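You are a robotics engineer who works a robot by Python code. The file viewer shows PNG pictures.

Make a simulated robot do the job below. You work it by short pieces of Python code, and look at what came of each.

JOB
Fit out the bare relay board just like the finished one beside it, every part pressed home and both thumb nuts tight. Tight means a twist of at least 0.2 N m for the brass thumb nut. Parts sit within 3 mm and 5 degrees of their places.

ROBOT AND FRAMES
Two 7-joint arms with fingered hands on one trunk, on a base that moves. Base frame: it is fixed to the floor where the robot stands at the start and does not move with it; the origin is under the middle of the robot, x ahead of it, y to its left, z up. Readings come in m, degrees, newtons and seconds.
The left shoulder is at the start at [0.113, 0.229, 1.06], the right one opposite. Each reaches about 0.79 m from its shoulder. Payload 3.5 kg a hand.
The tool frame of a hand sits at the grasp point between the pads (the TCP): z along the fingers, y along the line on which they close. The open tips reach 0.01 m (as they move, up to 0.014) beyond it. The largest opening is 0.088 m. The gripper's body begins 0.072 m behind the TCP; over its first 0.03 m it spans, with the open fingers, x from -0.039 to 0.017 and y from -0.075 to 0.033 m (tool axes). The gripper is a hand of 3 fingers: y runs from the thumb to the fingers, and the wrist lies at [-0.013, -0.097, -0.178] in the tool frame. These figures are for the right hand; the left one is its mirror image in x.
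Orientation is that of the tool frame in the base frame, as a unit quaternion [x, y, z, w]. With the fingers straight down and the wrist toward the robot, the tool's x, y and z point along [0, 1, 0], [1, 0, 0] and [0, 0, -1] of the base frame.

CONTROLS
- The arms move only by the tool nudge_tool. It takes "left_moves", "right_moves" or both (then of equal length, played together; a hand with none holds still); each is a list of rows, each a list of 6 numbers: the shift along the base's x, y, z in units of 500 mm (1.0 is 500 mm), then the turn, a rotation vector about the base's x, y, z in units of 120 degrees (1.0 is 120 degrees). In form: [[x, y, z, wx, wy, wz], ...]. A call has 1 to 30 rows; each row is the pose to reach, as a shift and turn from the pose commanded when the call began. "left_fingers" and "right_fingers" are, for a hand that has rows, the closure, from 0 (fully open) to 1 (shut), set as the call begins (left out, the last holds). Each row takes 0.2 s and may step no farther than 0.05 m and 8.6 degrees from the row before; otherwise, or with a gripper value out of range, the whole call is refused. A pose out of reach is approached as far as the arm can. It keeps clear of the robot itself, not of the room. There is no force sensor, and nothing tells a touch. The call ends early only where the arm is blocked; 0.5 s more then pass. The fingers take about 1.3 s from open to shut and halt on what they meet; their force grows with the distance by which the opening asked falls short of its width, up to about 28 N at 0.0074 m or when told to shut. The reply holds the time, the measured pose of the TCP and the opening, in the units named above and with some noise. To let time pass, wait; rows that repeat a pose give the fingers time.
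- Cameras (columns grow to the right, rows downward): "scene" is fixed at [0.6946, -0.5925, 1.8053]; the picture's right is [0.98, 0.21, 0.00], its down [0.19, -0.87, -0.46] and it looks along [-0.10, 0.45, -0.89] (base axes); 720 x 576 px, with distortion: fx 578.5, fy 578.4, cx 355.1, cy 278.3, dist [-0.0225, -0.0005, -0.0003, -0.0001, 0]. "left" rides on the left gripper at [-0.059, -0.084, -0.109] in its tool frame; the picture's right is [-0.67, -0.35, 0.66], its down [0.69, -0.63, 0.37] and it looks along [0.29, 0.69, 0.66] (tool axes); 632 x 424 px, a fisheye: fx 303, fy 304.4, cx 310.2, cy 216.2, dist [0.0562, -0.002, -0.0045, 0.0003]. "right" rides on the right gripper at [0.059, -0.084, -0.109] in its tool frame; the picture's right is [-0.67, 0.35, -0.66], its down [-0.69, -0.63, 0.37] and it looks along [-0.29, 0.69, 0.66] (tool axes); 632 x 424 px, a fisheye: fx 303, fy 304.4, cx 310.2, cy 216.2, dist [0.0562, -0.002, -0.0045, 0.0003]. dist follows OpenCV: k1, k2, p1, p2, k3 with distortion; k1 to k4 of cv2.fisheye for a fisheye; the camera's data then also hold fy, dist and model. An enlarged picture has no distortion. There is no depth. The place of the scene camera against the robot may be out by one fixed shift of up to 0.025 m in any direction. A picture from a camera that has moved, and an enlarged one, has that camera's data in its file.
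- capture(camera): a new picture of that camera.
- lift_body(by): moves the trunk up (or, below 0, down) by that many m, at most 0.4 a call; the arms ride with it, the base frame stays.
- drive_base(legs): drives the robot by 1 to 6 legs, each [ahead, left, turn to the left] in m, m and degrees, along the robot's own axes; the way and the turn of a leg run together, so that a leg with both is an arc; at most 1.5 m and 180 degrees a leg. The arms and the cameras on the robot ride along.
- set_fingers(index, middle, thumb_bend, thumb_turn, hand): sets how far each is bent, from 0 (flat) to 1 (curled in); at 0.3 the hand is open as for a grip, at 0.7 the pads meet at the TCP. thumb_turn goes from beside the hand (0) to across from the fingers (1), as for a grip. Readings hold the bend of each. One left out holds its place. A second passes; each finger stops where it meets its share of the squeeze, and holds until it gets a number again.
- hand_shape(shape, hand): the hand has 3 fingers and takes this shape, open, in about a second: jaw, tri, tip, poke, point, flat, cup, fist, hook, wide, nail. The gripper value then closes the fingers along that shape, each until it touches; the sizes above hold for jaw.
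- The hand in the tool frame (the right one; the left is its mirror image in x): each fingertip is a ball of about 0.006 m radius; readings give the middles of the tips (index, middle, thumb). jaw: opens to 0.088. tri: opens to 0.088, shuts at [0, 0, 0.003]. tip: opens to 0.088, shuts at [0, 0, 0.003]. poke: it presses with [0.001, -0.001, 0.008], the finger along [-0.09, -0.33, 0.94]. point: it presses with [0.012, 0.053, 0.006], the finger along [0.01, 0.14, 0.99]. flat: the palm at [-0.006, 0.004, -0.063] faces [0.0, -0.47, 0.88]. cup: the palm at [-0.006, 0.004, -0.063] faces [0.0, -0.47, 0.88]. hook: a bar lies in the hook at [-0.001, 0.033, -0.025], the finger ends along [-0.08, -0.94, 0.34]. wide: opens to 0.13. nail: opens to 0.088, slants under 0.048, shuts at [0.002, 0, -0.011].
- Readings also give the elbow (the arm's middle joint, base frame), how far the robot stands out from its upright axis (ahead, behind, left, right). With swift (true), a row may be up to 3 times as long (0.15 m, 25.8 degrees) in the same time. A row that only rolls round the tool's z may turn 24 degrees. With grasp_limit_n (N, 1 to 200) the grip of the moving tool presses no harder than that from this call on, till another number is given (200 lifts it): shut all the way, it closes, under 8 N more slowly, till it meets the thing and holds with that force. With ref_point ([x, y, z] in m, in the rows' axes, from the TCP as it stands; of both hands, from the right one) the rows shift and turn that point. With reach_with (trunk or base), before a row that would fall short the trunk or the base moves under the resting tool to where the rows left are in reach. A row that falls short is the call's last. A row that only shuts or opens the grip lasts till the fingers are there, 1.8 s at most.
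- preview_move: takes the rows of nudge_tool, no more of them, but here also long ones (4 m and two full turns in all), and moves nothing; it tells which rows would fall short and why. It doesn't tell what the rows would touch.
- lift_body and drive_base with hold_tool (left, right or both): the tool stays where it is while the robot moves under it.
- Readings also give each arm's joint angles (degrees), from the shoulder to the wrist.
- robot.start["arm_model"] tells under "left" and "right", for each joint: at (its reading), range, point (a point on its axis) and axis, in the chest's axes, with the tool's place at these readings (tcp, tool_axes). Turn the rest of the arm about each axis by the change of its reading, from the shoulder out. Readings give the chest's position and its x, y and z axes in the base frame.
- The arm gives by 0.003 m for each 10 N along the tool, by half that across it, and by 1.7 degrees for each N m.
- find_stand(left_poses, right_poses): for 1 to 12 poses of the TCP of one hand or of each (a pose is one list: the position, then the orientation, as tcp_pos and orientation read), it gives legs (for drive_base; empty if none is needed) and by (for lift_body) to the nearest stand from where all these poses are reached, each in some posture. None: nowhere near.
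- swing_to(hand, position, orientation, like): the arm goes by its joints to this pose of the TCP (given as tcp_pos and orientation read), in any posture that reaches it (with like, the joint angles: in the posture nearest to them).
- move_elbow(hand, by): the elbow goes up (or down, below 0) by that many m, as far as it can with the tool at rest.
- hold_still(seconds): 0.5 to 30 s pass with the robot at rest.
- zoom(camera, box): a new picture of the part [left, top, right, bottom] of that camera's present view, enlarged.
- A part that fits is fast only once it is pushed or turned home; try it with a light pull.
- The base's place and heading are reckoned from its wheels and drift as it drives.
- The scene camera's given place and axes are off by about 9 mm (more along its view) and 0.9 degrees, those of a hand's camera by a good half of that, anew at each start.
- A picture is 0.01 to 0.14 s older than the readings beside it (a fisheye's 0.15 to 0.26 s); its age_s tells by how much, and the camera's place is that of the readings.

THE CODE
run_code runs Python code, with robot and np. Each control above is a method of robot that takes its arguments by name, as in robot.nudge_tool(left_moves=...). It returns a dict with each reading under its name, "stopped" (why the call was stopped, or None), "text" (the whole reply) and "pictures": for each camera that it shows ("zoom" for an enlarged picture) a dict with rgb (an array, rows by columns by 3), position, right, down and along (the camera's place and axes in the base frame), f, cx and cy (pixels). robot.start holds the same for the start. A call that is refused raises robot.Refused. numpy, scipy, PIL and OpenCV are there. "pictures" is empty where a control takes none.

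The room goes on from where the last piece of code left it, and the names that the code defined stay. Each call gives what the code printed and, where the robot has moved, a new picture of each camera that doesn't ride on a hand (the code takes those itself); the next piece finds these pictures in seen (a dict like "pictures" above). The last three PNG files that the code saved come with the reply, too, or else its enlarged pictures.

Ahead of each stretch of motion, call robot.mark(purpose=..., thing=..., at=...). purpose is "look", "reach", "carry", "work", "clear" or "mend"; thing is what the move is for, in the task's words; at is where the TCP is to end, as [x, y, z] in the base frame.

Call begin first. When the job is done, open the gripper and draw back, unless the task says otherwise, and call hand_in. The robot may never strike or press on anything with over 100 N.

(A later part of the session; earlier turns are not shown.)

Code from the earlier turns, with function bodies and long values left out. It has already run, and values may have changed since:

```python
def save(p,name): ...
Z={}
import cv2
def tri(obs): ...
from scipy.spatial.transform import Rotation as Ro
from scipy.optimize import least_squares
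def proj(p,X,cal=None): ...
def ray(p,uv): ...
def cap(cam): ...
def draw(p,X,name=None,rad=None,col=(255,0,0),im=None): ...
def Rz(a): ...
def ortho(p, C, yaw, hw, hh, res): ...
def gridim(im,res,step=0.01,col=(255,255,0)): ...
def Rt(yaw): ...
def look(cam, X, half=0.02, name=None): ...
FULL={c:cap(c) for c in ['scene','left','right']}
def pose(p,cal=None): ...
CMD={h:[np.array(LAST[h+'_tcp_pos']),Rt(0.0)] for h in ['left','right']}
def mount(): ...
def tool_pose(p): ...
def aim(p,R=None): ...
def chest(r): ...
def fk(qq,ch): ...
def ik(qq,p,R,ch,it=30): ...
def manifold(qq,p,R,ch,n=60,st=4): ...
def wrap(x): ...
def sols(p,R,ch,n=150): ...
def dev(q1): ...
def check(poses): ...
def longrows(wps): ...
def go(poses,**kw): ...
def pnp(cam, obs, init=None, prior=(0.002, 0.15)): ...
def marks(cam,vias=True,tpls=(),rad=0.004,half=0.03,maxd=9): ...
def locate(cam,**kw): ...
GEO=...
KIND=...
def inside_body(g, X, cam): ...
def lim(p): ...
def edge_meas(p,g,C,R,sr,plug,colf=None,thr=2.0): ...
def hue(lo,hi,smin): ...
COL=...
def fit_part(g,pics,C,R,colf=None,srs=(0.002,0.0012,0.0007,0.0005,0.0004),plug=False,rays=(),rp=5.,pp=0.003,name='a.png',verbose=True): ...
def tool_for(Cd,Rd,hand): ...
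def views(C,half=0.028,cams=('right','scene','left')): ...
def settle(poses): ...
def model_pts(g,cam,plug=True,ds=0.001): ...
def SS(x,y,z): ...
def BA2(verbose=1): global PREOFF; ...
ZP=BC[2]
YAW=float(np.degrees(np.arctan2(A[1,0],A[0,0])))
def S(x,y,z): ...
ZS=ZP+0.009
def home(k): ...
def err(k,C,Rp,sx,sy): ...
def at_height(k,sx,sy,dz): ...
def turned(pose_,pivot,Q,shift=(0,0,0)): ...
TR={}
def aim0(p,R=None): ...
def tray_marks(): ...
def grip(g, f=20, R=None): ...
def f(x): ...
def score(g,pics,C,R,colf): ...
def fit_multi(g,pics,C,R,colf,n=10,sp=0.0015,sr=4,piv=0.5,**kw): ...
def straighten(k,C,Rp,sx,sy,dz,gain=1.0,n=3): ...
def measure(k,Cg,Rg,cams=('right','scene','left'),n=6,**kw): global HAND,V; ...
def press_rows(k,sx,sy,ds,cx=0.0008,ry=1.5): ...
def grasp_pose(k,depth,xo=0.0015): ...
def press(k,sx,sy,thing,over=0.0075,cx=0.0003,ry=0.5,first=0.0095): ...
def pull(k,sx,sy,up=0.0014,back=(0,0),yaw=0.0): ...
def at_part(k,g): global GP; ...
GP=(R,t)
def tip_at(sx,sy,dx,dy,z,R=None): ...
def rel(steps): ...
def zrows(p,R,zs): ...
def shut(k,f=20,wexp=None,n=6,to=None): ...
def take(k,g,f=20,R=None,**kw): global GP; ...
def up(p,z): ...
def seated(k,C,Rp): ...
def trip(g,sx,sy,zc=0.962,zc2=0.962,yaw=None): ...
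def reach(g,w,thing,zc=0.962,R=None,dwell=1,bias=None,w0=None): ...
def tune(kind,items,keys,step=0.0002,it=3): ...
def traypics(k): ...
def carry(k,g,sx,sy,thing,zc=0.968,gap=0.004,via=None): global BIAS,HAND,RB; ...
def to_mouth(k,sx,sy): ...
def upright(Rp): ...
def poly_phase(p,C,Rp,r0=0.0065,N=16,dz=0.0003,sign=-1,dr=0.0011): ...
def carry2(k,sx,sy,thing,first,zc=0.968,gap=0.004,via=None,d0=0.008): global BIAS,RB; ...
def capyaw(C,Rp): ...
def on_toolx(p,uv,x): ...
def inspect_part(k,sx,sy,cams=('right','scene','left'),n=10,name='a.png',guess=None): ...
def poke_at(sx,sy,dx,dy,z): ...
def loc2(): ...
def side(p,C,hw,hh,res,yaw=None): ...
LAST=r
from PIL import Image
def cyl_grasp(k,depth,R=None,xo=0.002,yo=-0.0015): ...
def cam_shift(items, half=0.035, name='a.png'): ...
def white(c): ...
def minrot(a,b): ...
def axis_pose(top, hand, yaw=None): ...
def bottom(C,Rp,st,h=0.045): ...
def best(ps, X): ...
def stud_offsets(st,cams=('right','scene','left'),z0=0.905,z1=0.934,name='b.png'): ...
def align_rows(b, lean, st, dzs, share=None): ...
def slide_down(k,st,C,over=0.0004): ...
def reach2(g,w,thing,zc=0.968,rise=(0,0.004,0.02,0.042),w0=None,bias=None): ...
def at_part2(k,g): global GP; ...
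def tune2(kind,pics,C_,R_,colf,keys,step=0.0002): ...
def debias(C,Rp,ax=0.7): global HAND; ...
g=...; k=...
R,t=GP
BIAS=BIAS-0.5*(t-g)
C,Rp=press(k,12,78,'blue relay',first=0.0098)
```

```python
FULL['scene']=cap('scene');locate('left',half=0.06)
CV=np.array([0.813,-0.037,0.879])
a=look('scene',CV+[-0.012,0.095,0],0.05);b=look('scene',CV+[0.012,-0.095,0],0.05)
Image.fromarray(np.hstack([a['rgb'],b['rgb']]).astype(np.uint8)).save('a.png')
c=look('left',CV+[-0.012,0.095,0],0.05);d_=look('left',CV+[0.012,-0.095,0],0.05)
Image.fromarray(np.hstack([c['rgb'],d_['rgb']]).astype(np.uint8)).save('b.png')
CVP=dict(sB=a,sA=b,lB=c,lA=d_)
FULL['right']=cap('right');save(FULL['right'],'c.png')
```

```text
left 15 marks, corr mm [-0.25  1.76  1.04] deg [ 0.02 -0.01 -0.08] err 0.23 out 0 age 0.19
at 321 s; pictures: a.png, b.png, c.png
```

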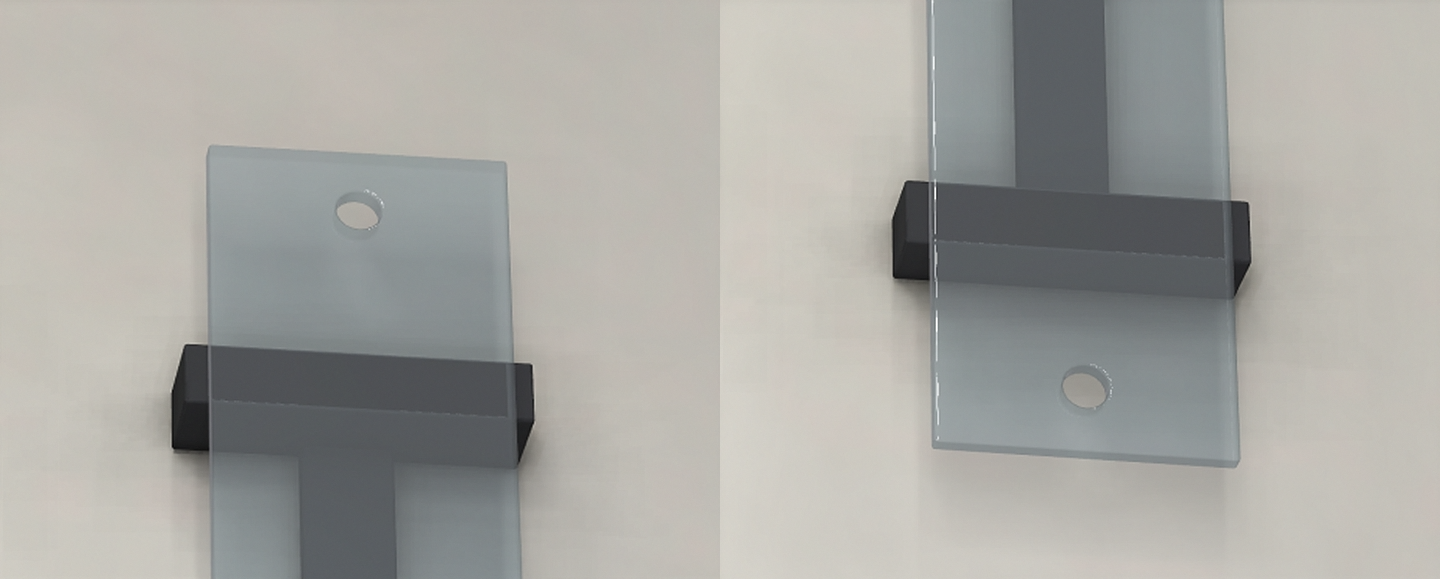

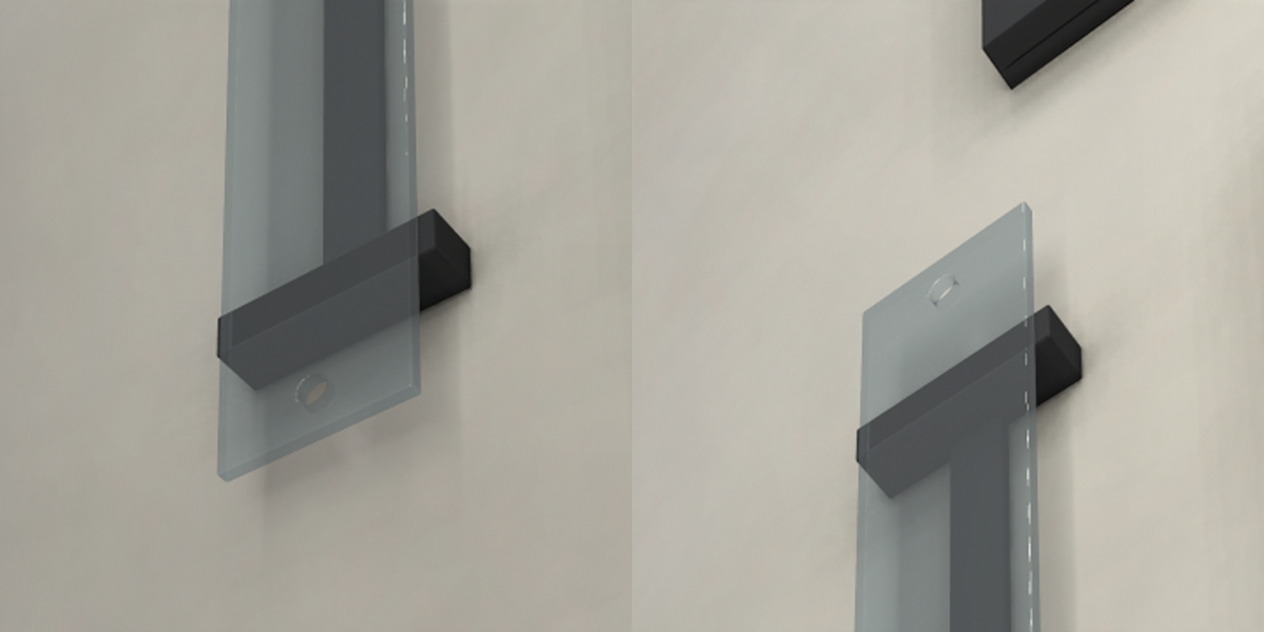

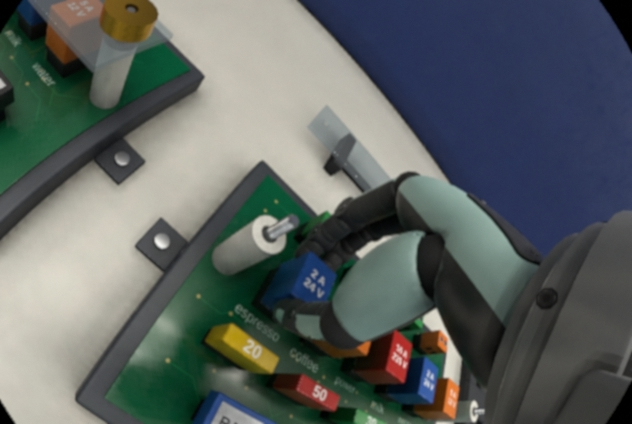

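```python
P_=CVP
pts={'B-':[(P_['sB'],(209,146)),(P_['lB'],(412,385))],'B+':[(P_['sB'],(506,162)),(P_['lB'],(218,472))],'hB':[(P_['sB'],(360,209)),(P_['lB'],(312,388))],
     'A-':[(P_['sA'],(215,440)),(P_['lA'],(392,202))],'A+':[(P_['sA'],(520,458)),(P_['lA'],(231,313))],'hA':[(P_['sA'],(367,386)),(P_['lA'],(310,289))],
     'barB':[(P_['sB'],(185,346)),(P_['lB'],(436,248))],'barBfoot':[(P_['sB'],(172,449)),(P_['lB'],(470,249))]}
CP={}
for n_,o_ in pts.items():
    X_,e_=tri(o_);CP[n_]=X_;print(n_,X_,e_)
u_=CP['hB']-CP['hA'];print('holes',np.linalg.norm(u_),np.degrees(np.arctan2(-u_[0],u_[1])),'w',np.linalg.norm(CP['B+']-CP['B-']),np.linalg.norm(CP['A+']-CP['A-']),'l',np.linalg.norm(CP['B+']-CP['A+']),np.linalg.norm(CP['B-']-CP['A-']))
ims=[]
for n_,pk_ in(('hB','sB'),('hB','lB'),('hA','sA'),('hA','lA')):
    im=ortho(P_[pk_],CP[n_],YAW,0.03,0.015,0.0001);im=np.clip((im.astype(float)-im.mean())*2.5+128,0,255).astype(np.uint8);ims.append(gridim(im,0.0001,0.005))
Image.fromarray(np.vstack([np.hstack(ims[:2]),np.hstack(ims[2:])])).save('a.png')
```

```text
B- [0.7719 0.0838 0.8774] [np.float64(0.1), np.float64(0.1)]
B+ [0.8231 0.0901 0.8778] [np.float64(0.3), np.float64(0.3)]
hB [0.7991 0.0754 0.8777] [np.float64(0.3), np.float64(0.3)]
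A- [ 0.804  -0.1643  0.8774] [np.float64(0.1), np.float64(0.1)]
A+ [ 0.8551 -0.1575  0.8776] [np.float64(0.1), np.float64(0.1)]
hA [ 0.8282 -0.1492  0.8773] [np.float64(0.2), np.float64(0.2)]
barB [0.773  0.0443 0.8731] [np.float64(0.2), np.float64(0.2)]
barBfoot [0.7745 0.0331 0.8576] [np.float64(0.1), np.float64(0.1)]
holes 0.22644496548074455 7.36987107842097 w 0.051556067934212794 0.05160526900259244 l 0.24969919652269107 0.2500938521630235
at 321 s; pictures: a.png
```

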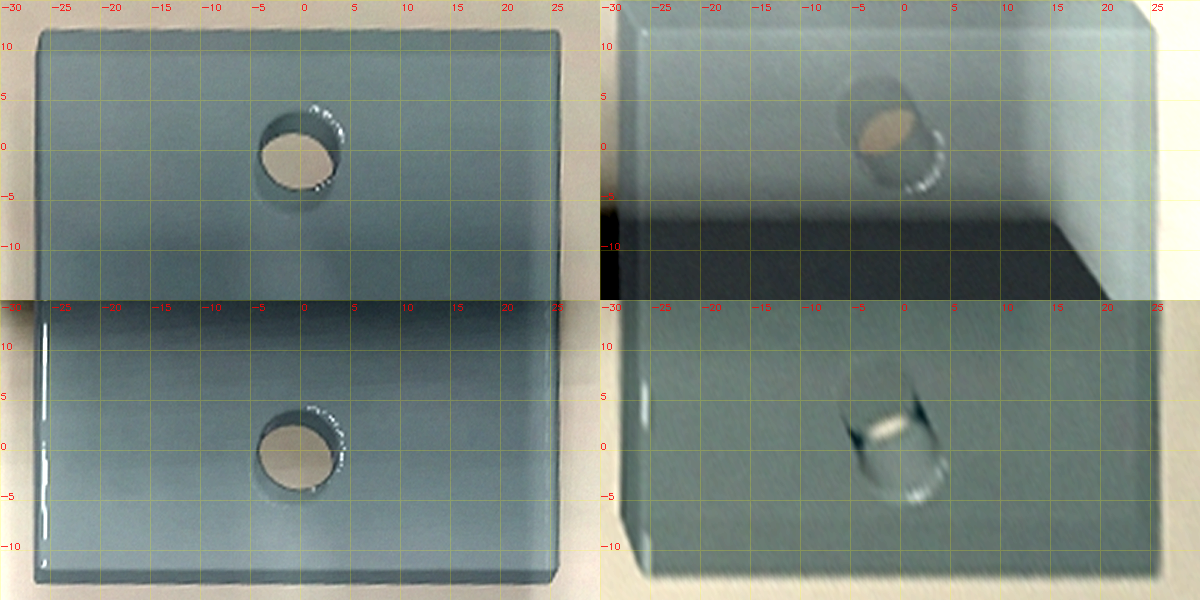

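```python
robot.mark(purpose='work',thing='blue relay',at=[float(v) for v in at_height('rb2',12,78,0)[0]])
go(rel([(0.1,0.2,-4),(0.2,0.3,-7),(0.1,0.2,-2.2)]))
CV=np.array([0.8136,-0.0369,0.8775]);CVY=7.37
g=CV+Rt(YAW)@np.array([0.001,0.0006,0]);g[2]=0.8776
print(trip(g,12,0,0.968,0.96))
reach2(g,0.064,'clear cover',zc=0.962,w0=0.031,rise=(0,0.003,0.014,0.034),bias=np.array([-0.0008,0,-0.0004]))
R,t=loc2();print('tool - goal',Rz(-YAW)@(t-g)*1000,LAST['right_joint angles'])
p=look('right',g,0.06);draw(p,t+np.array(LAST['right_fingertips'])@R.T,'a.png',0.006)
save(FULL['right'],'b.png')
```

```text
t 322.1 tcp [0.6292, 0.0206, 0.9109] meas-cmd mm [0.2 0.8 0.3] deg [-0.05 -0.13  0.15] w 0.0221 tips [[0.0055, 0.0159, 0.0034], [-0.0087, 0.0173, 0.0032], [0.0, -0.0184, 0.0014]]
every row is in reach
t 326.7 tcp [0.8149, -0.0354, 0.8765] meas-cmd mm [ 0.   0.4 -1.5] deg [ 0.17 -0.   -0.07] w 0.0625 tips [[0.0049, 0.0377, 0.0028], [-0.0087, 0.0383, 0.0032], [-0.0002, -0.0388, 0.0026]]
right too few marks 0
tool [ 0.815  -0.0348  0.8769] bias mm [ 0.18  1.01 -1.09] deg [0.11 0.08 0.05] (read)
right too few marks 0
tool [ 0.815  -0.0348  0.8769] bias mm [ 0.18  1.01 -1.09] deg [0.11 0.08 0.05] (read)
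right too few marks 0
tool [ 0.815  -0.0348  0.8769] bias mm [ 0.18  1.01 -1.09] deg [0.11 0.08 0.05] (read)
left 22 marks, corr mm [-0.71  1.72  1.02] deg [-0.01 -0.05 -0.08] err 0.21 out 0 age 0.179
tool - goal [ 1.104   0.8802 -0.6862] [91.2, 33.5, -53.3, 77.5, 76.2, -95.0, 79.5]
at 327 s; pictures: scene, a.png, b.png
```

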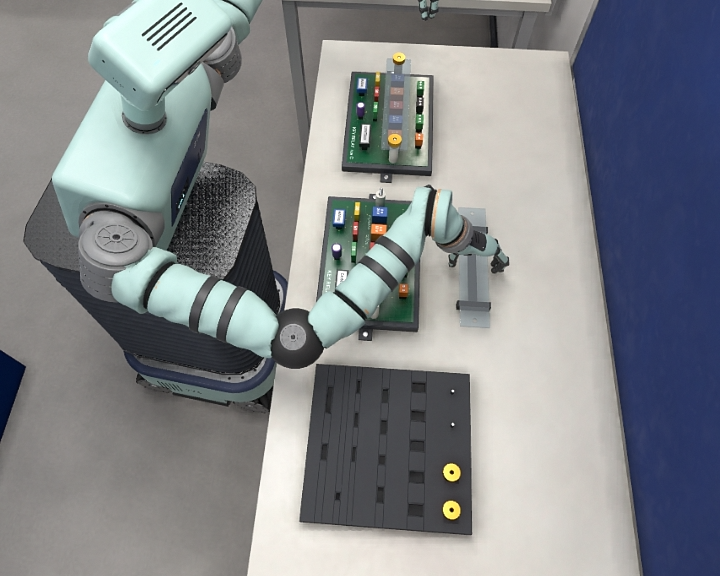

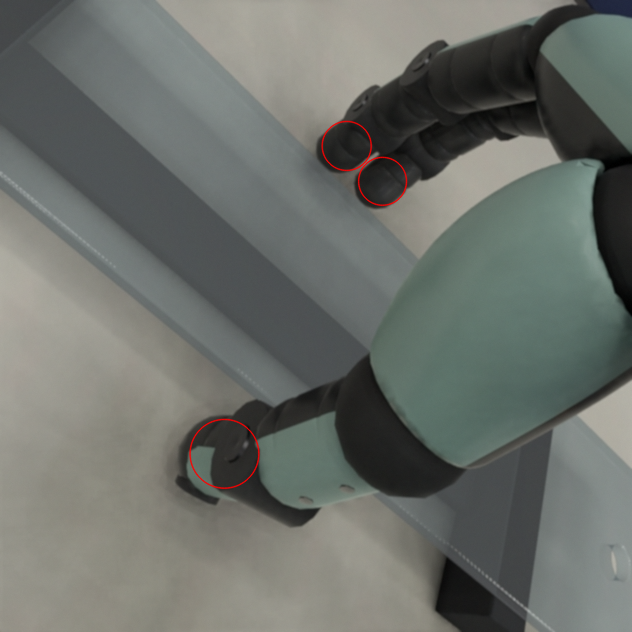

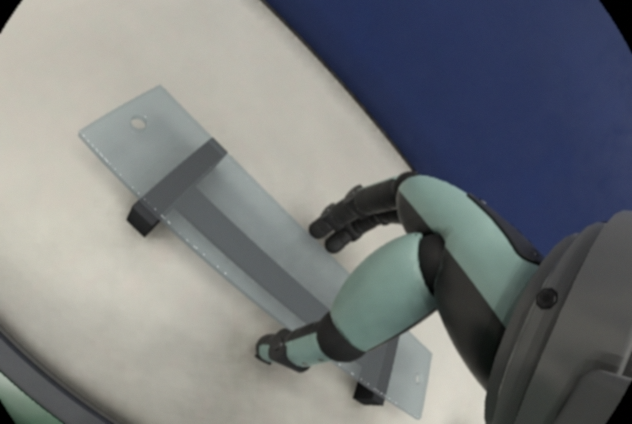

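```python
GEO['cover']={'w':0.052,'l':0.25,'h':0.004,'bev':0.0003,'circ':[(0,0.113,0.004),(0,-0.113,0.004)],'mz':-0.0001,'ph':0.0,'home':ZP+0.048-ZS};KIND['cv']='cover';COL['cv']=None
TR['cv']=(CV.copy(),Rz(CVY))
def cover_pics(C,R_,cams=('right',),half=0.04):
    out=[]
    for cam in cams:
        for s in(1,-1):
            try: out.append(look(cam,C+R_@[0,s*0.1,0],half))
            except robot.Refused as e: print(cam,s,'not in view')
    return out
def cover_draw(pics,C,R_,name='a.png',gain=1.6,extra=()):
    ims=[]
    for p in pics:
        im=np.asarray(p['rgb']).astype(float);im=np.ascontiguousarray(np.clip((im-im.mean())*gain+128,0,255).astype(np.uint8))
        A_=proj(p,C+np.array([m[0] for m in model_pts(GEO['cover'],(pose(p)[1]-C)@R_,False,0.0015)])@R_.T)
        for u in A_:
            if abs(u).max()<5000: cv2.circle(im,(int(u[0]*16),int(u[1]*16)),16,(255,0,255),-1,cv2.LINE_AA,4)
        for X_ in extra:
            u=proj(p,X_)[0]
            if abs(u).max()<5000: cv2.drawMarker(im,(int(u[0]),int(u[1])),(255,255,0),cv2.MARKER_CROSS,10,1)
        z=560/im.shape[0];ims.append(cv2.resize(im,None,fx=z,fy=z,interpolation=cv2.INTER_AREA))
    rows_=[np.hstack(ims[i:i+2]) for i in range(0,len(ims),2)];W_=max(r_.shape[1] for r_ in rows_)
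    Image.fromarray(np.vstack([np.pad(r_,((0,0),(0,W_-r_.shape[1]),(0,0))) for r_ in rows_])).save(name)
pics=cover_pics(CV,Rz(CVY));cover_draw(pics,CV,Rz(CVY),'a.png')
c_,r_=fit_part(GEO['cover'],pics,CV,Rz(CVY),None,srs=(0.002,0.0015,0.001,0.0006,0.0004),name=None,rp=0.5)
cover_draw(pics,c_,r_,'b.png');R,t=tool_pose(FULL['right']);print('cover in tool',R.T@(c_-t))
```

```text
fit [ 0.8141 -0.0356  0.8773] rot [-0.02  0.31  0.03] n [254, 255] med 0.036
cover in tool [-0.0007 -0.0011 -0.0004]
at 327 s; pictures: a.png, b.png
```

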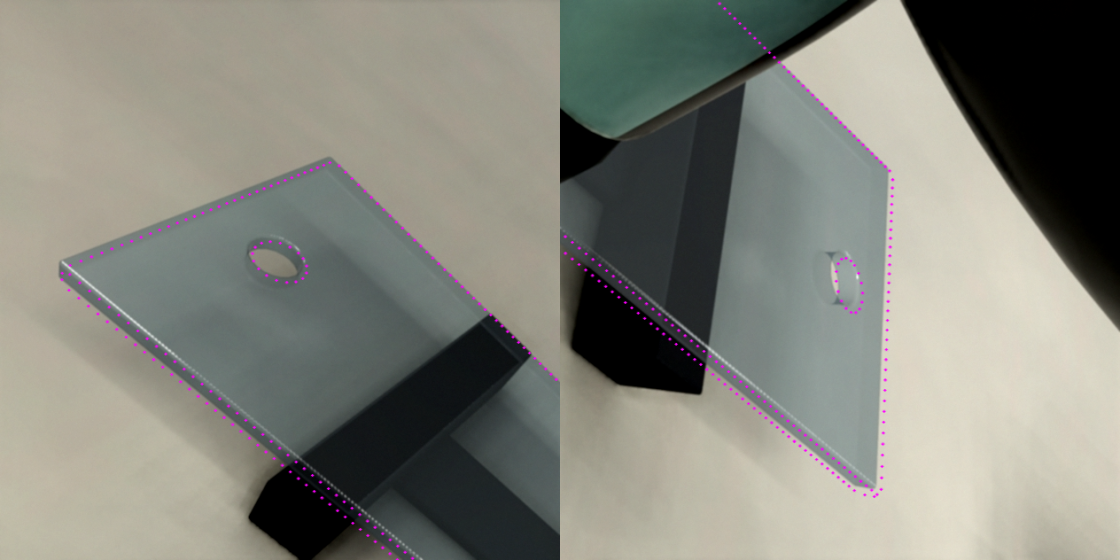

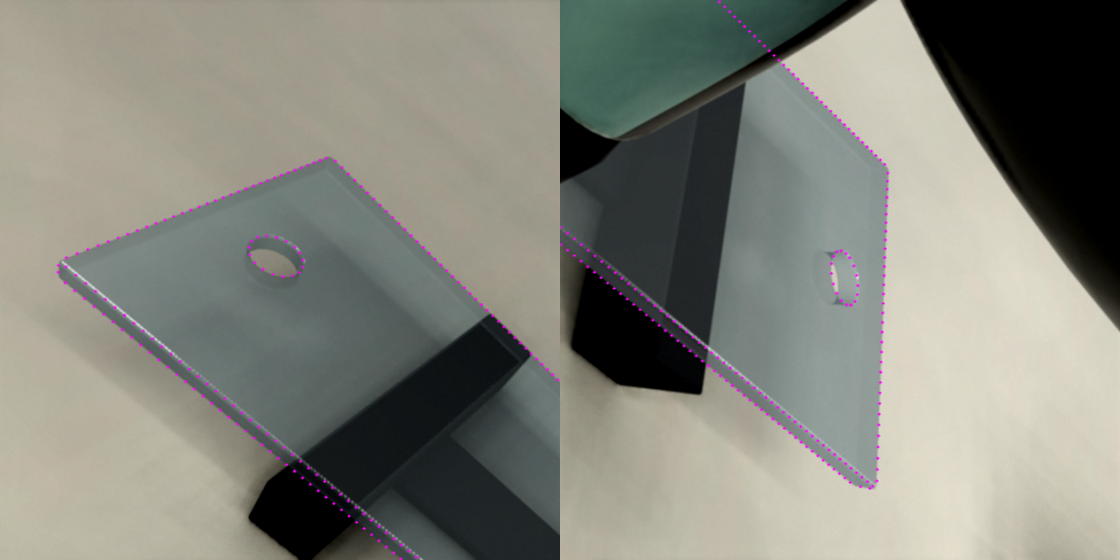

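```python
r=go(rel([(-0.4,0,0.5)])*7,w=0,grasp_limit_n=14)
def cover_inhand(Hg,name='b.png',n=1):
    FULL['right']=cap('right');R,t=tool_pose(FULL['right']);Cg=t+R@Hg[1];Rg=R@Hg[0]
    pics=cover_pics(Cg,Rg)
    out=[]
    for i,(rx,rz) in enumerate([(0,0),(1,0),(-1,0),(0,1),(0,-1),(2,0),(-2,0),(0,2),(0,-2)][:n]):
        c2,r2=fit_part(GEO['cover'],pics,Cg,Rg@Ro.from_rotvec(np.radians([rx,0,rz])).as_matrix(),None,srs=(0.003,0.002,0.0015,0.001,0.0006,0.0004),name=None,rp=3,verbose=False);out.append((score(GEO['cover'],pics,c2,r2,None),c2,r2))
    out.sort(key=lambda a:-a[0]);_,c2,r2=out[0];print([int(a[0]) for a in out])
    cover_draw(pics,c2,r2,name);H=(R.T@r2,R.T@(c2-t))
    print('in tool',np.round(H[1]*1000,2),'turn (board axes)',np.round(np.degrees(Ro.from_matrix(Rt(0)@H[0]).as_rotvec()),2));return H
HAND=cover_inhand((R.T@r_,R.T@(c_-t)),n=9)
```

```text
t 329.4 tcp [0.8146, -0.036, 0.8787] meas-cmd mm [ 0.1 -0.1  0.2] deg [ 0.18 -0.16 -0.16] w 0.0142 tips [[0.0046, 0.0078, 0.0022], [-0.0099, 0.011, 0.0011], [0.0005, -0.0041, -0.001]]
[40, 34, 34, 31, 26, 26, 26, 26, 25]
in tool [-3.23 -3.9  -3.4 ] turn (board axes) [-1.35  8.31 -4.24]
at 329 s; pictures: scene, b.png
```

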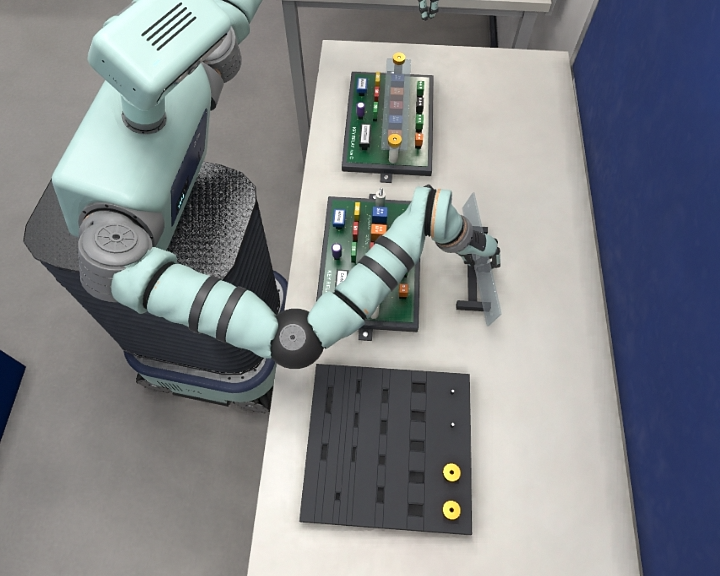

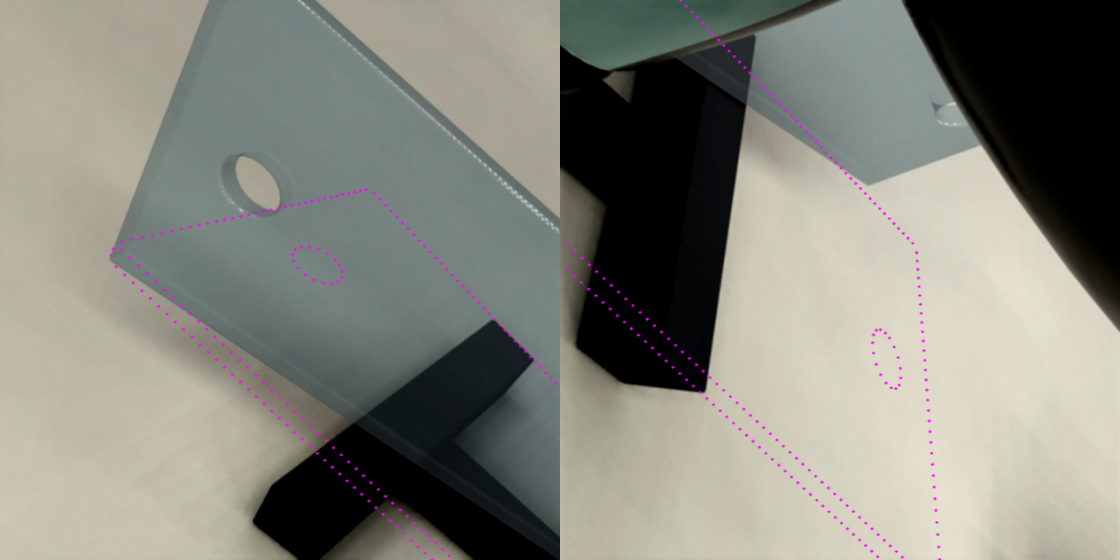

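```python
FULL['scene']=cap('scene');FULL['left']=cap('left');locate('left',half=0.06)
save(FULL['right'],'c.png')
look('scene',CV+[0,0,0.02],0.15,'a');look('left',CV+[0,0,0.02],0.12,'b');print(LAST['right_bend'])
```

```text
left 22 marks, corr mm [-0.62  1.74  1.11] deg [-0.03 -0.02 -0.08] err 0.14 out 0 age 0.173
[0.7, 0.67, 0.65, 1.0]
at 329 s; pictures: c.png, a.png, b.png
```

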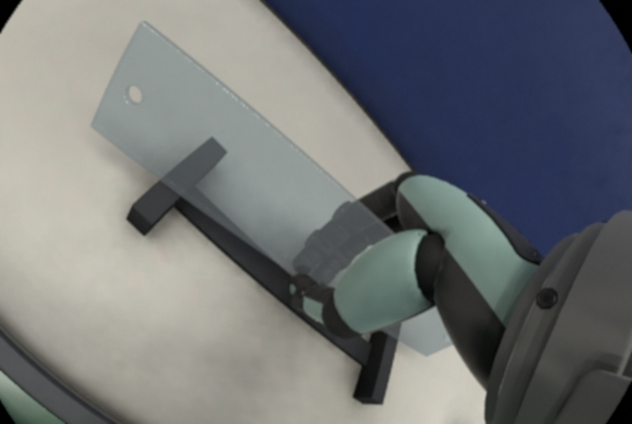

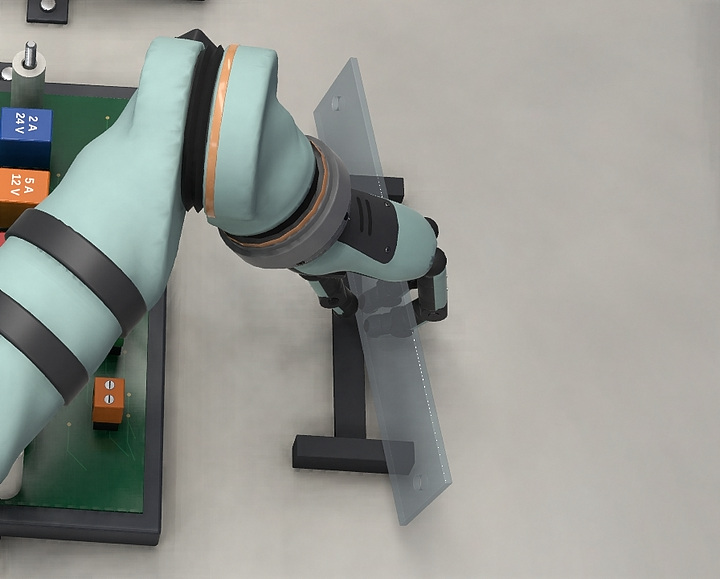

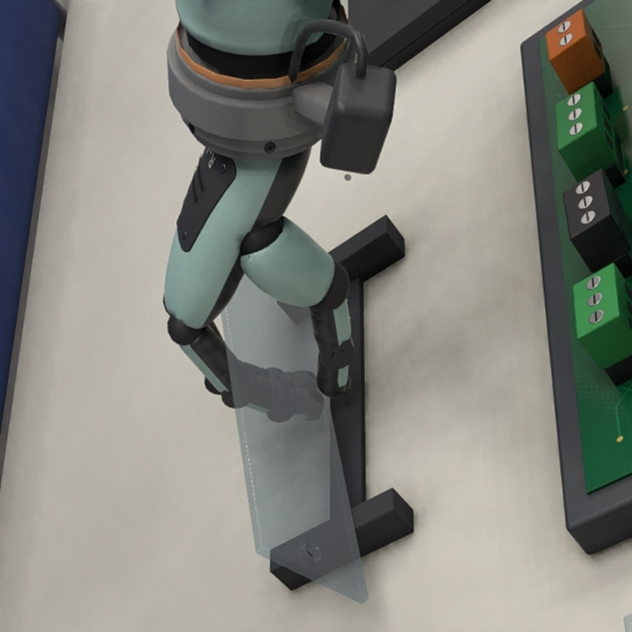

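```python
ps_=Z['a'];pl_=Z['b'];pr_=FULL['right']
# model corners (top face), x: across, y: along
obs=[(pr_,(92,126),(-0.026,0.125,0)),(pr_,(143,22),(0.026,0.125,0)),(pr_,(133,94),(0,0.113,0)),(pr_,(427,355),(-0.026,-0.125,0)),
     (ps_,(351,58),(0.026,0.125,0)),(ps_,(314,113),(-0.026,0.125,0)),(ps_,(446,483),(0.026,-0.125,0)),(ps_,(399,524),(-0.026,-0.125,0))]
def f_(x):
    Rr=Ro.from_rotvec(x[3:]).as_matrix();out=[]
    for p,uv,X_ in obs:
        o,d=ray(p,uv);out.append(np.cross(x[:3]+Rr@np.array(X_)-o,d)*1000)
    return np.concatenate(out)
s=least_squares(f_,np.r_[0.83,-0.035,0.9,Ro.from_matrix(Rz(17)@Ro.from_rotvec([0,-0.9,0]).as_matrix()).as_rotvec()])
c_=s.x[:3];r_=Ro.from_rotvec(s.x[3:]).as_matrix();print(c_,np.abs(s.fun).max())
pics=cover_pics(c_,r_,('right','scene','left'),0.045)
c_,r_=fit_part(GEO['cover'],pics,c_,r_,None,srs=(0.0015,0.001,0.0006,0.0004),name=None,rp=3)
cover_draw(pics,c_,r_,'a.png')
print('yaw, pitch, roll',Ro.from_matrix(Rz(-YAW)@r_).as_euler('ZXY',degrees=True))
for nm,X_ in(('lower edge B bar',(-0.026,0.075,-0.004)),('lower edge mid',(-0.026,0,-0.004)),('lower edge A bar',(-0.026,-0.075,-0.004)),('upper mid',(0.026,0,0))):
    print(nm,np.round(Rz(-YAW)@(c_+r_@np.array(X_)-up(CV,0.8735))*1000,1))
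R,t=tool_pose(FULL['right']);print('tool',np.round(Rz(-YAW)@(t-up(CV,0.8735))*1000,1))
for tp in LAST['right_fingertips']: print('tip in cover frame',np.round(r_.T@(t+R@np.array(tp)-c_)*1000,1))
```

```text
[ 0.8205 -0.0344  0.9022] 0.9459218655463869
fit [ 0.8193 -0.0351  0.9033] rot [  6.31 -75.62   7.81] n [234, 74, 268, 260, 356, 207] med 0.085
yaw, pitch, roll [  9.3204   0.1648 -75.8145]
lower edge B bar [-8.7 74.7  3.8]
lower edge mid [3.5 0.7 3.6]
lower edge A bar [ 15.6 -73.3   3.4]
upper mid [12.2  2.  55. ]
tool [0.3 0.1 5.9]
tip in cover frame [-24.6   3.2  -9. ]
tip in cover frame [-23.3 -11.6  -9.5]
tip in cover frame [-24.6   1.1   3.8]
at 329 s; pictures: a.png
```

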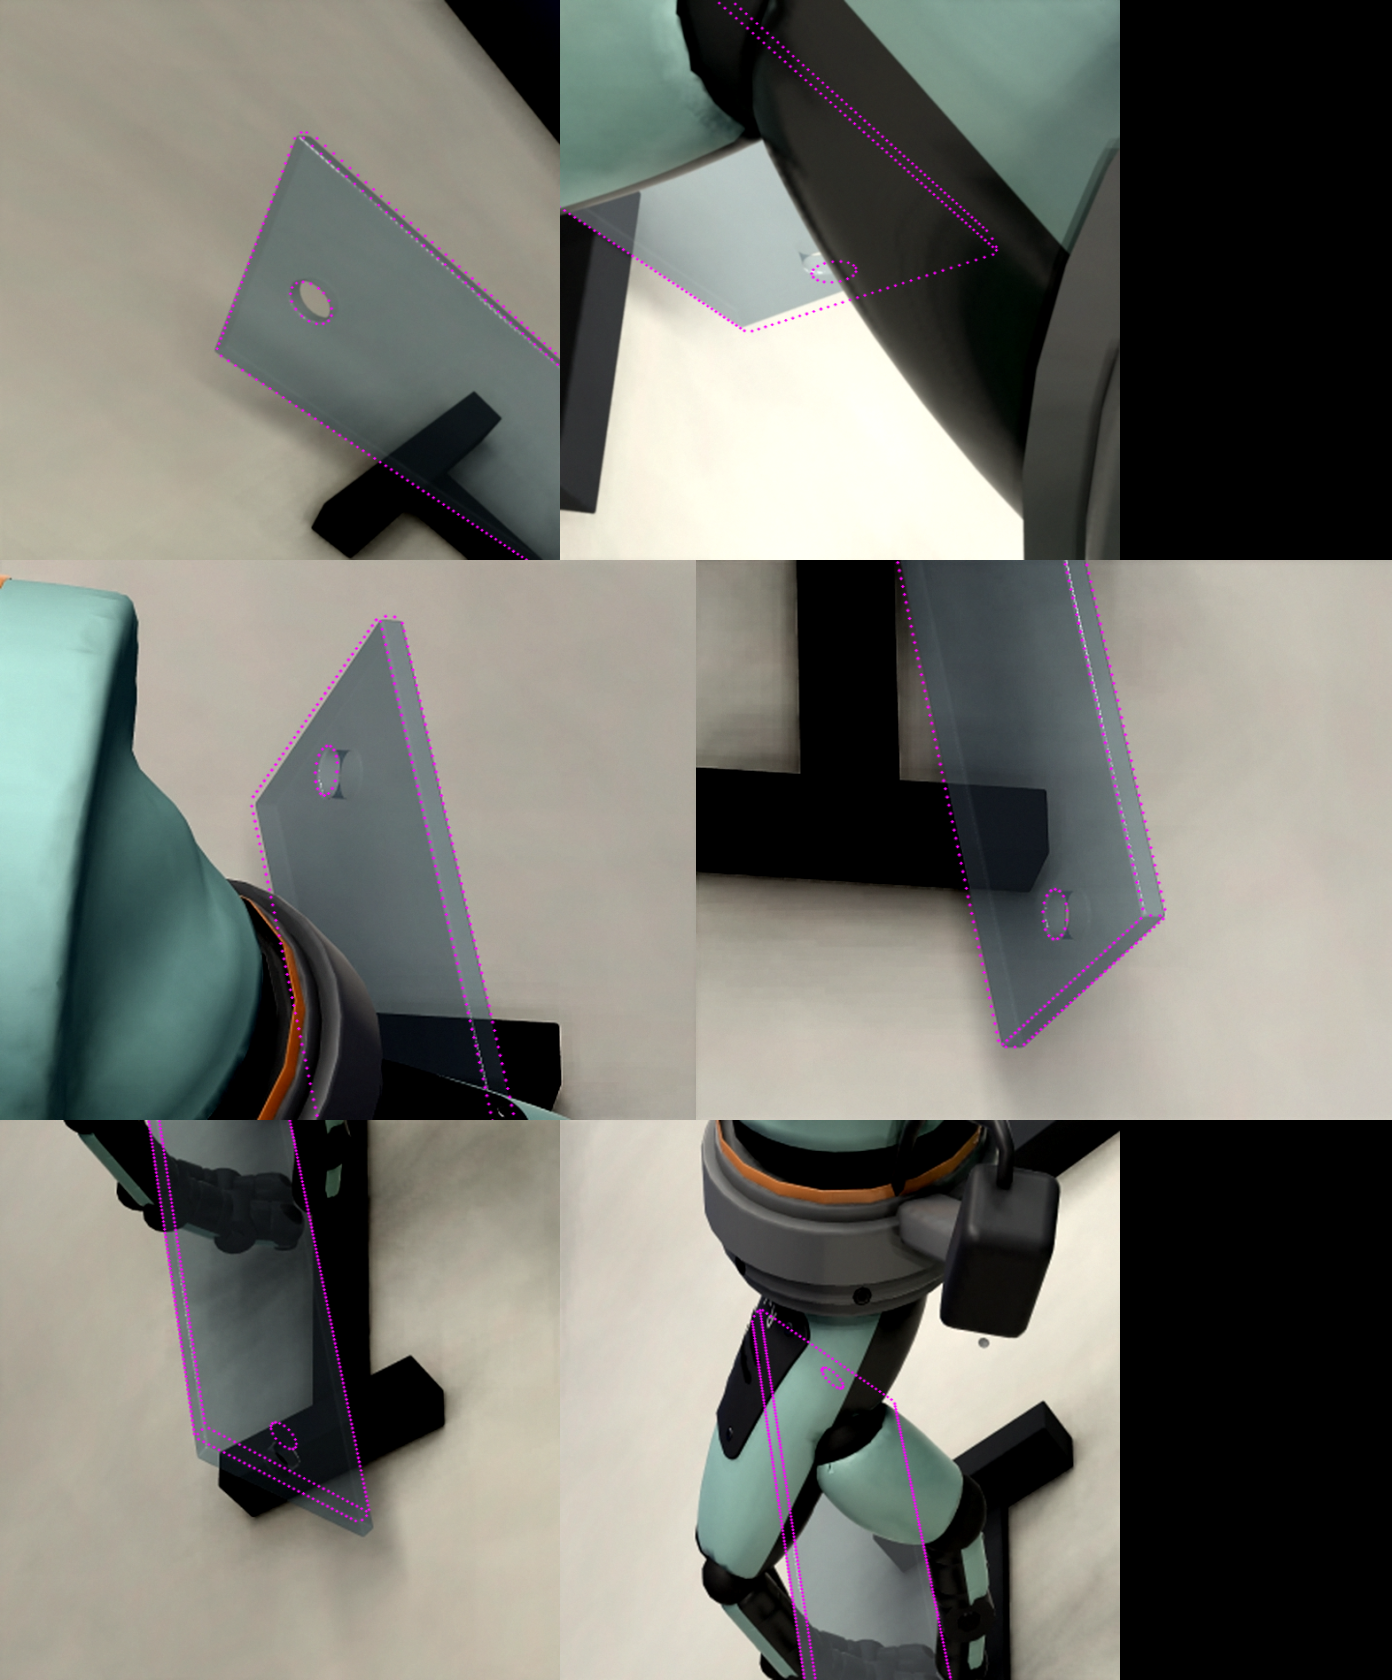

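```python
pk=pics[2:5];res=[]
for dy in(0,0.002,0.004):
    for dz in(0,-0.0015,-0.003):
        c2,r2=fit_part(GEO['cover'],pk,c_+[0,dy,dz],r_,None,srs=(0.0015,0.001,0.0006,0.0004),name=None,rp=3,verbose=False);res.append((score(GEO['cover'],pk,c2,r2,None),c2,r2))
res.sort(key=lambda a:-a[0]);print([int(a[0]) for a in res]);_,c2,r2=res[0]
cover_draw(pk,c2,r2,'a.png')
print(c2,'yaw, pitch, roll',Ro.from_matrix(Rz(-YAW)@r2).as_euler('ZXY',degrees=True))
for nm,X_ in(('lower edge B bar',(-0.026,0.075,-0.004)),('lower edge mid',(-0.026,0,-0.004)),('lower edge A bar',(-0.026,-0.075,-0.004)),('upper mid',(0.026,0,0))):
    print(nm,np.round(Rz(-YAW)@(c2+r2@np.array(X_)-up(CV,0.8735))*1000,1))
res=[]
for i in range(9):
    c3,r3=fit_part(GEO['cover'],pics[:2],c2+np.random.default_rng(i).normal(0,0.001,3),r2,None,srs=(0.002,0.0015,0.001,0.0006,0.0004),name=None,rp=1,verbose=False);res.append((score(GEO['cover'],pics[:2],c3,r3,None),c3,r3))
res.sort(key=lambda a:-a[0]);print([int(a[0]) for a in res]);_,c3,r3=res[0];cover_draw(pics[:2],c3,r3,'b.png')
print(c3,Ro.from_matrix(Rz(-YAW)@r3).as_euler('ZXY',degrees=True))
for tp in LAST['right_fingertips']: print('tip in cover frame',np.round(r3.T@(t+R@np.array(tp)-c3)*1000,1))
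```

```text
[744, 742, 741, 741, 732, 704, 646, 634, 619]
[ 0.8194 -0.036   0.9044] yaw, pitch, roll [  9.165   -0.2885 -76.4657]
lower edge B bar [-8.2 73.7  4.3]
lower edge mid [ 3.8 -0.4  4.7]
lower edge A bar [ 15.7 -74.4   5.1]
upper mid [11.9  1.2 56.2]
[315, 315, 302, 256, 256, 252, 251, 207, 189]
[ 0.8208 -0.0329  0.9016] [  9.0143  -0.406  -73.4421]
tip in cover frame [-23.1   1.7  -7.6]
tip in cover frame [-21.9 -13.1  -8.2]
tip in cover frame [-23.6  -0.5   5.2]
at 329 s; pictures: a.png, b.png
```

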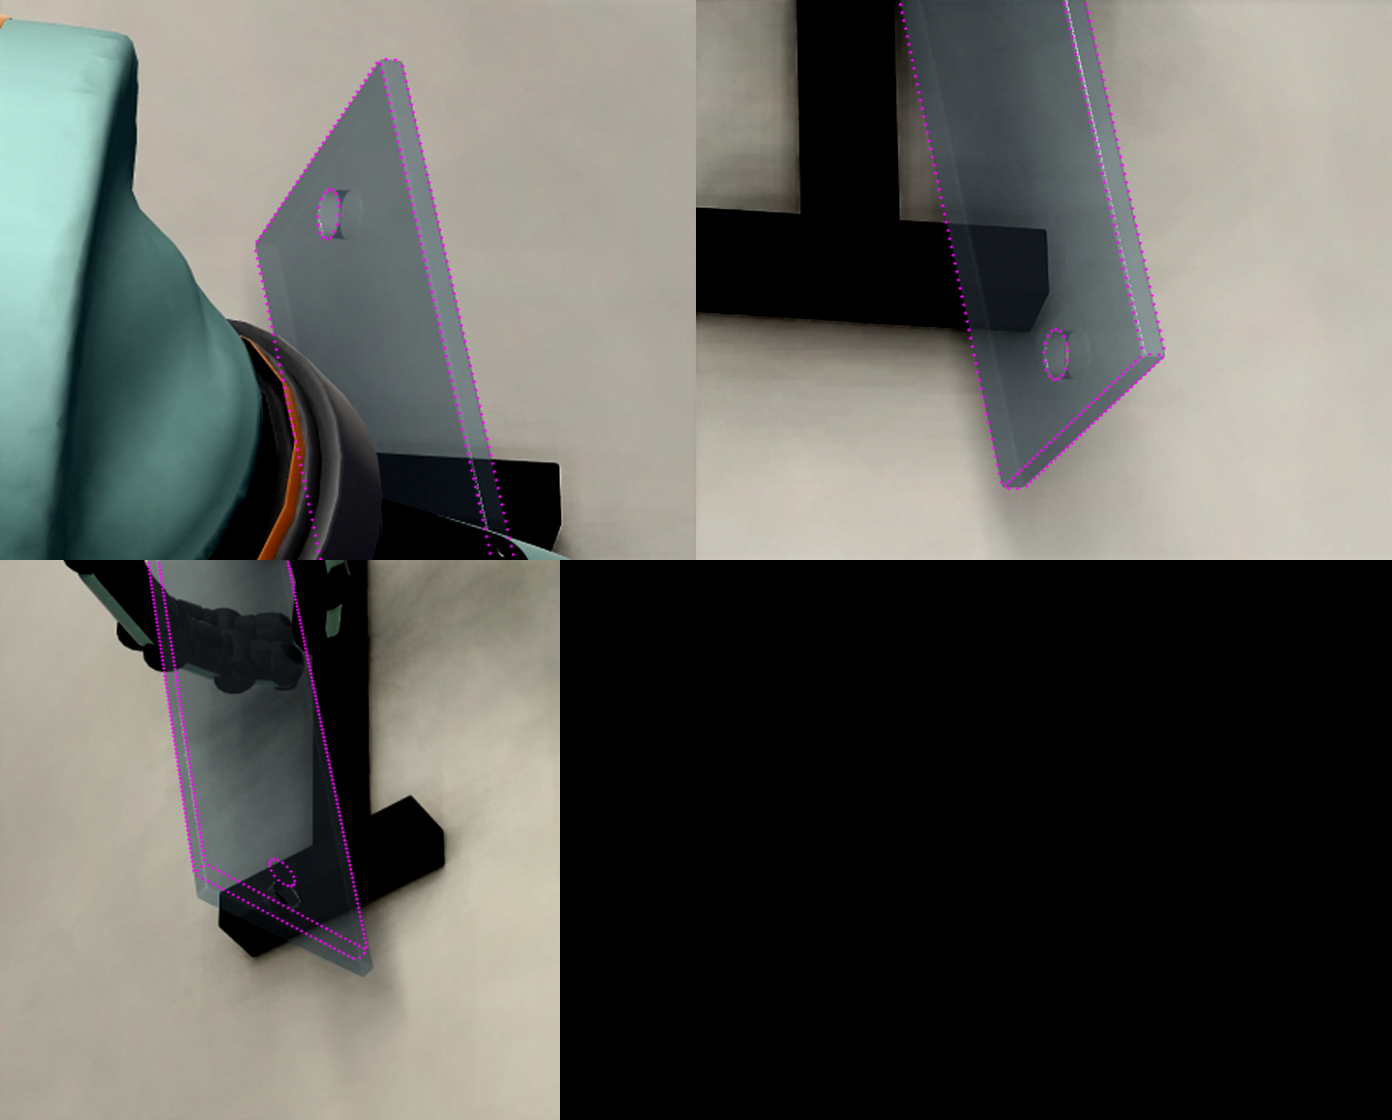

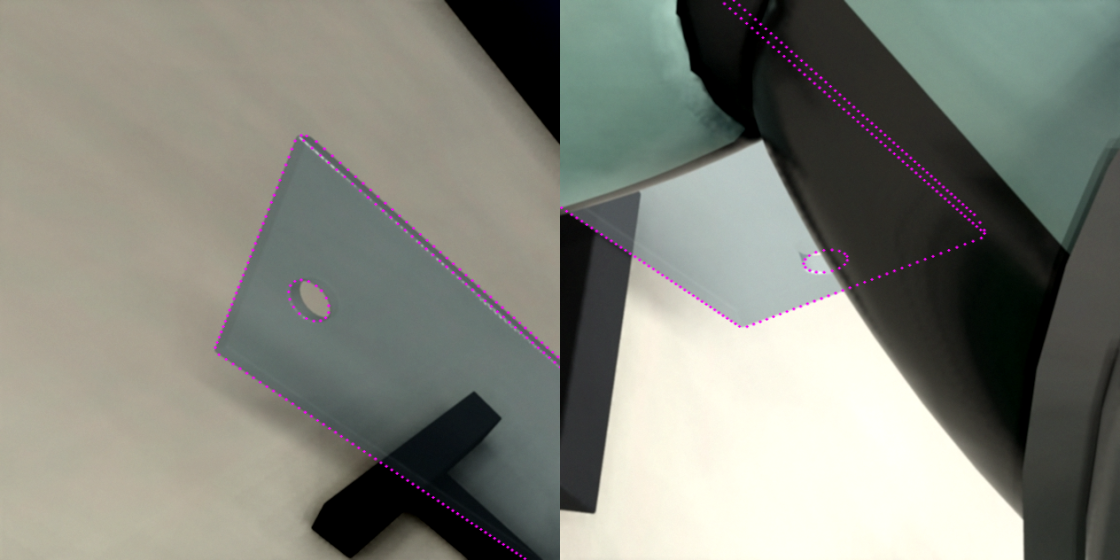

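```python
res=[];dr=c2-pose(pk[0])[1];dr/=np.linalg.norm(dr)
for a_ in(0.003,0.004,0.005,0.006):
    c4,r4=fit_part(GEO['cover'],pk,c2+dr*a_,r2,None,srs=(0.001,0.0006,0.0004),name=None,rp=3,verbose=False);res.append((score(GEO['cover'],pk,c4,r4,None),c4,r4))
res.sort(key=lambda a:-a[0]);print([int(a[0]) for a in res]);_,c4,r4=res[0]
cover_draw(pk,c4,r4,'a.png')
print(c4,'yaw, pitch, roll',Ro.from_matrix(Rz(-YAW)@r4).as_euler('ZXY',degrees=True))
for nm,X_ in(('lower edge B bar',(-0.026,0.075,-0.004)),('lower edge mid',(-0.026,0,-0.004)),('lower edge A bar',(-0.026,-0.075,-0.004)),('upper mid',(0.026,0,0))):
    print(nm,np.round(Rz(-YAW)@(c4+r4@np.array(X_)-up(CV,0.8735))*1000,1))
print('tool true',np.round(Rz(-YAW)@(t+c4-c3-up(CV,0.8735))*1000,1))
```

```text
[741, 739, 704, 702]
[ 0.8195 -0.036   0.9043] yaw, pitch, roll [  9.1654  -0.2746 -76.4665]
lower edge B bar [-8.2 73.7  4.3]
lower edge mid [ 3.8 -0.3  4.6]
lower edge A bar [ 15.7 -74.3   5. ]
upper mid [11.9  1.3 56.1]
tool true [-1.4 -2.8  8.7]
at 329 s; pictures: a.png
```

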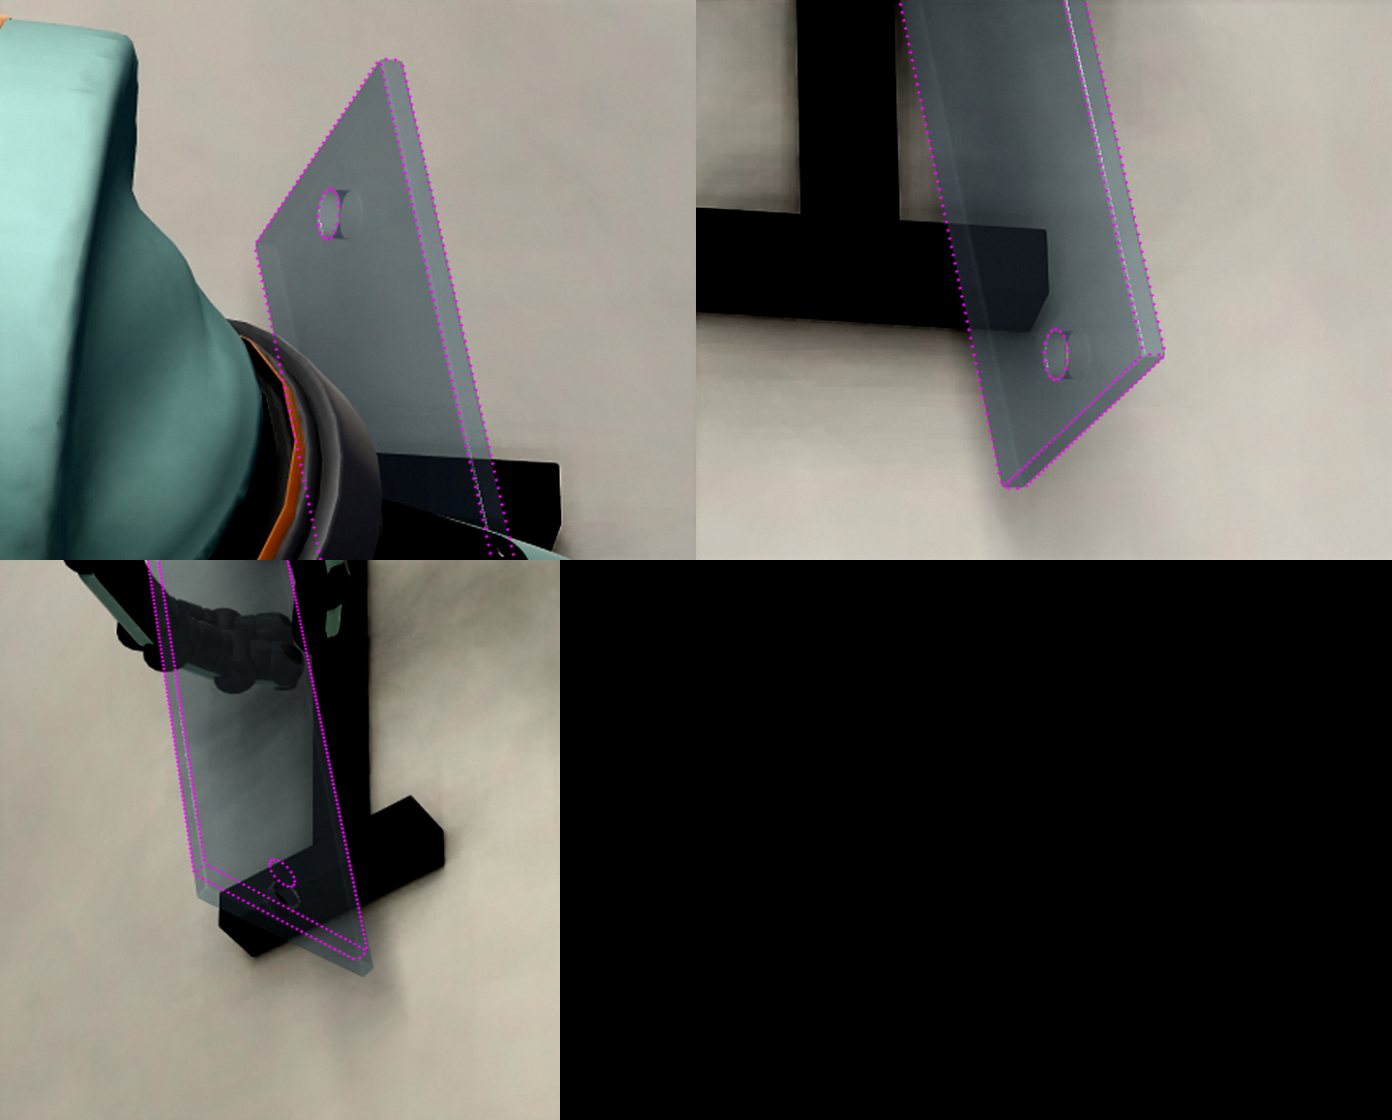

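```python
robot.mark(purpose='mend',thing='clear cover',at=[float(v) for v in CV+Rz(YAW)@np.array([-0.028,0,0])])
cm=tuple(CMD['right']);piv=cm[0]+Rz(YAW)@np.array([0.0037,0.001,-0.004])
def mv(s,dz): return turned(cm,piv,Rz(-9.1*s),Rz(YAW)@np.array([-0.028*s,-0.0014*s,dz*1e-3]))
go(settle([mv(0.05,1.2),mv(0.25,1.5),mv(0.55,1.5),mv(0.82,1.2),mv(0.97,0),mv(1,-1.9)]))
FULL['right']=cap('right');FULL['scene']=cap('scene');R2,t2=tool_pose(FULL['right'])
Hs=(R.T@r3,R.T@(c3-t));H2=cover_inhand(Hs,n=5)
save(FULL['right'],'c.png');look('scene',CV+[0,0,0.02],0.15,'a');
```

```text
t 331.2 tcp [0.7859, -0.0387, 0.8788] meas-cmd mm [-0.8  1.6  2.2] deg [-0.06  0.07  0.11] w 0.0076 tips [[0.0061, 0.0067, 0.0019], [-0.0086, 0.0095, 0.0035], [0.0026, -0.0037, 0.0]]
[179, 176, 157, 81, 79]
in tool [  3.28   6.76 -20.77] turn (board axes) [  4.13 -77.53   5.4 ]
at 331 s; pictures: scene, b.png, c.png, a.png
```

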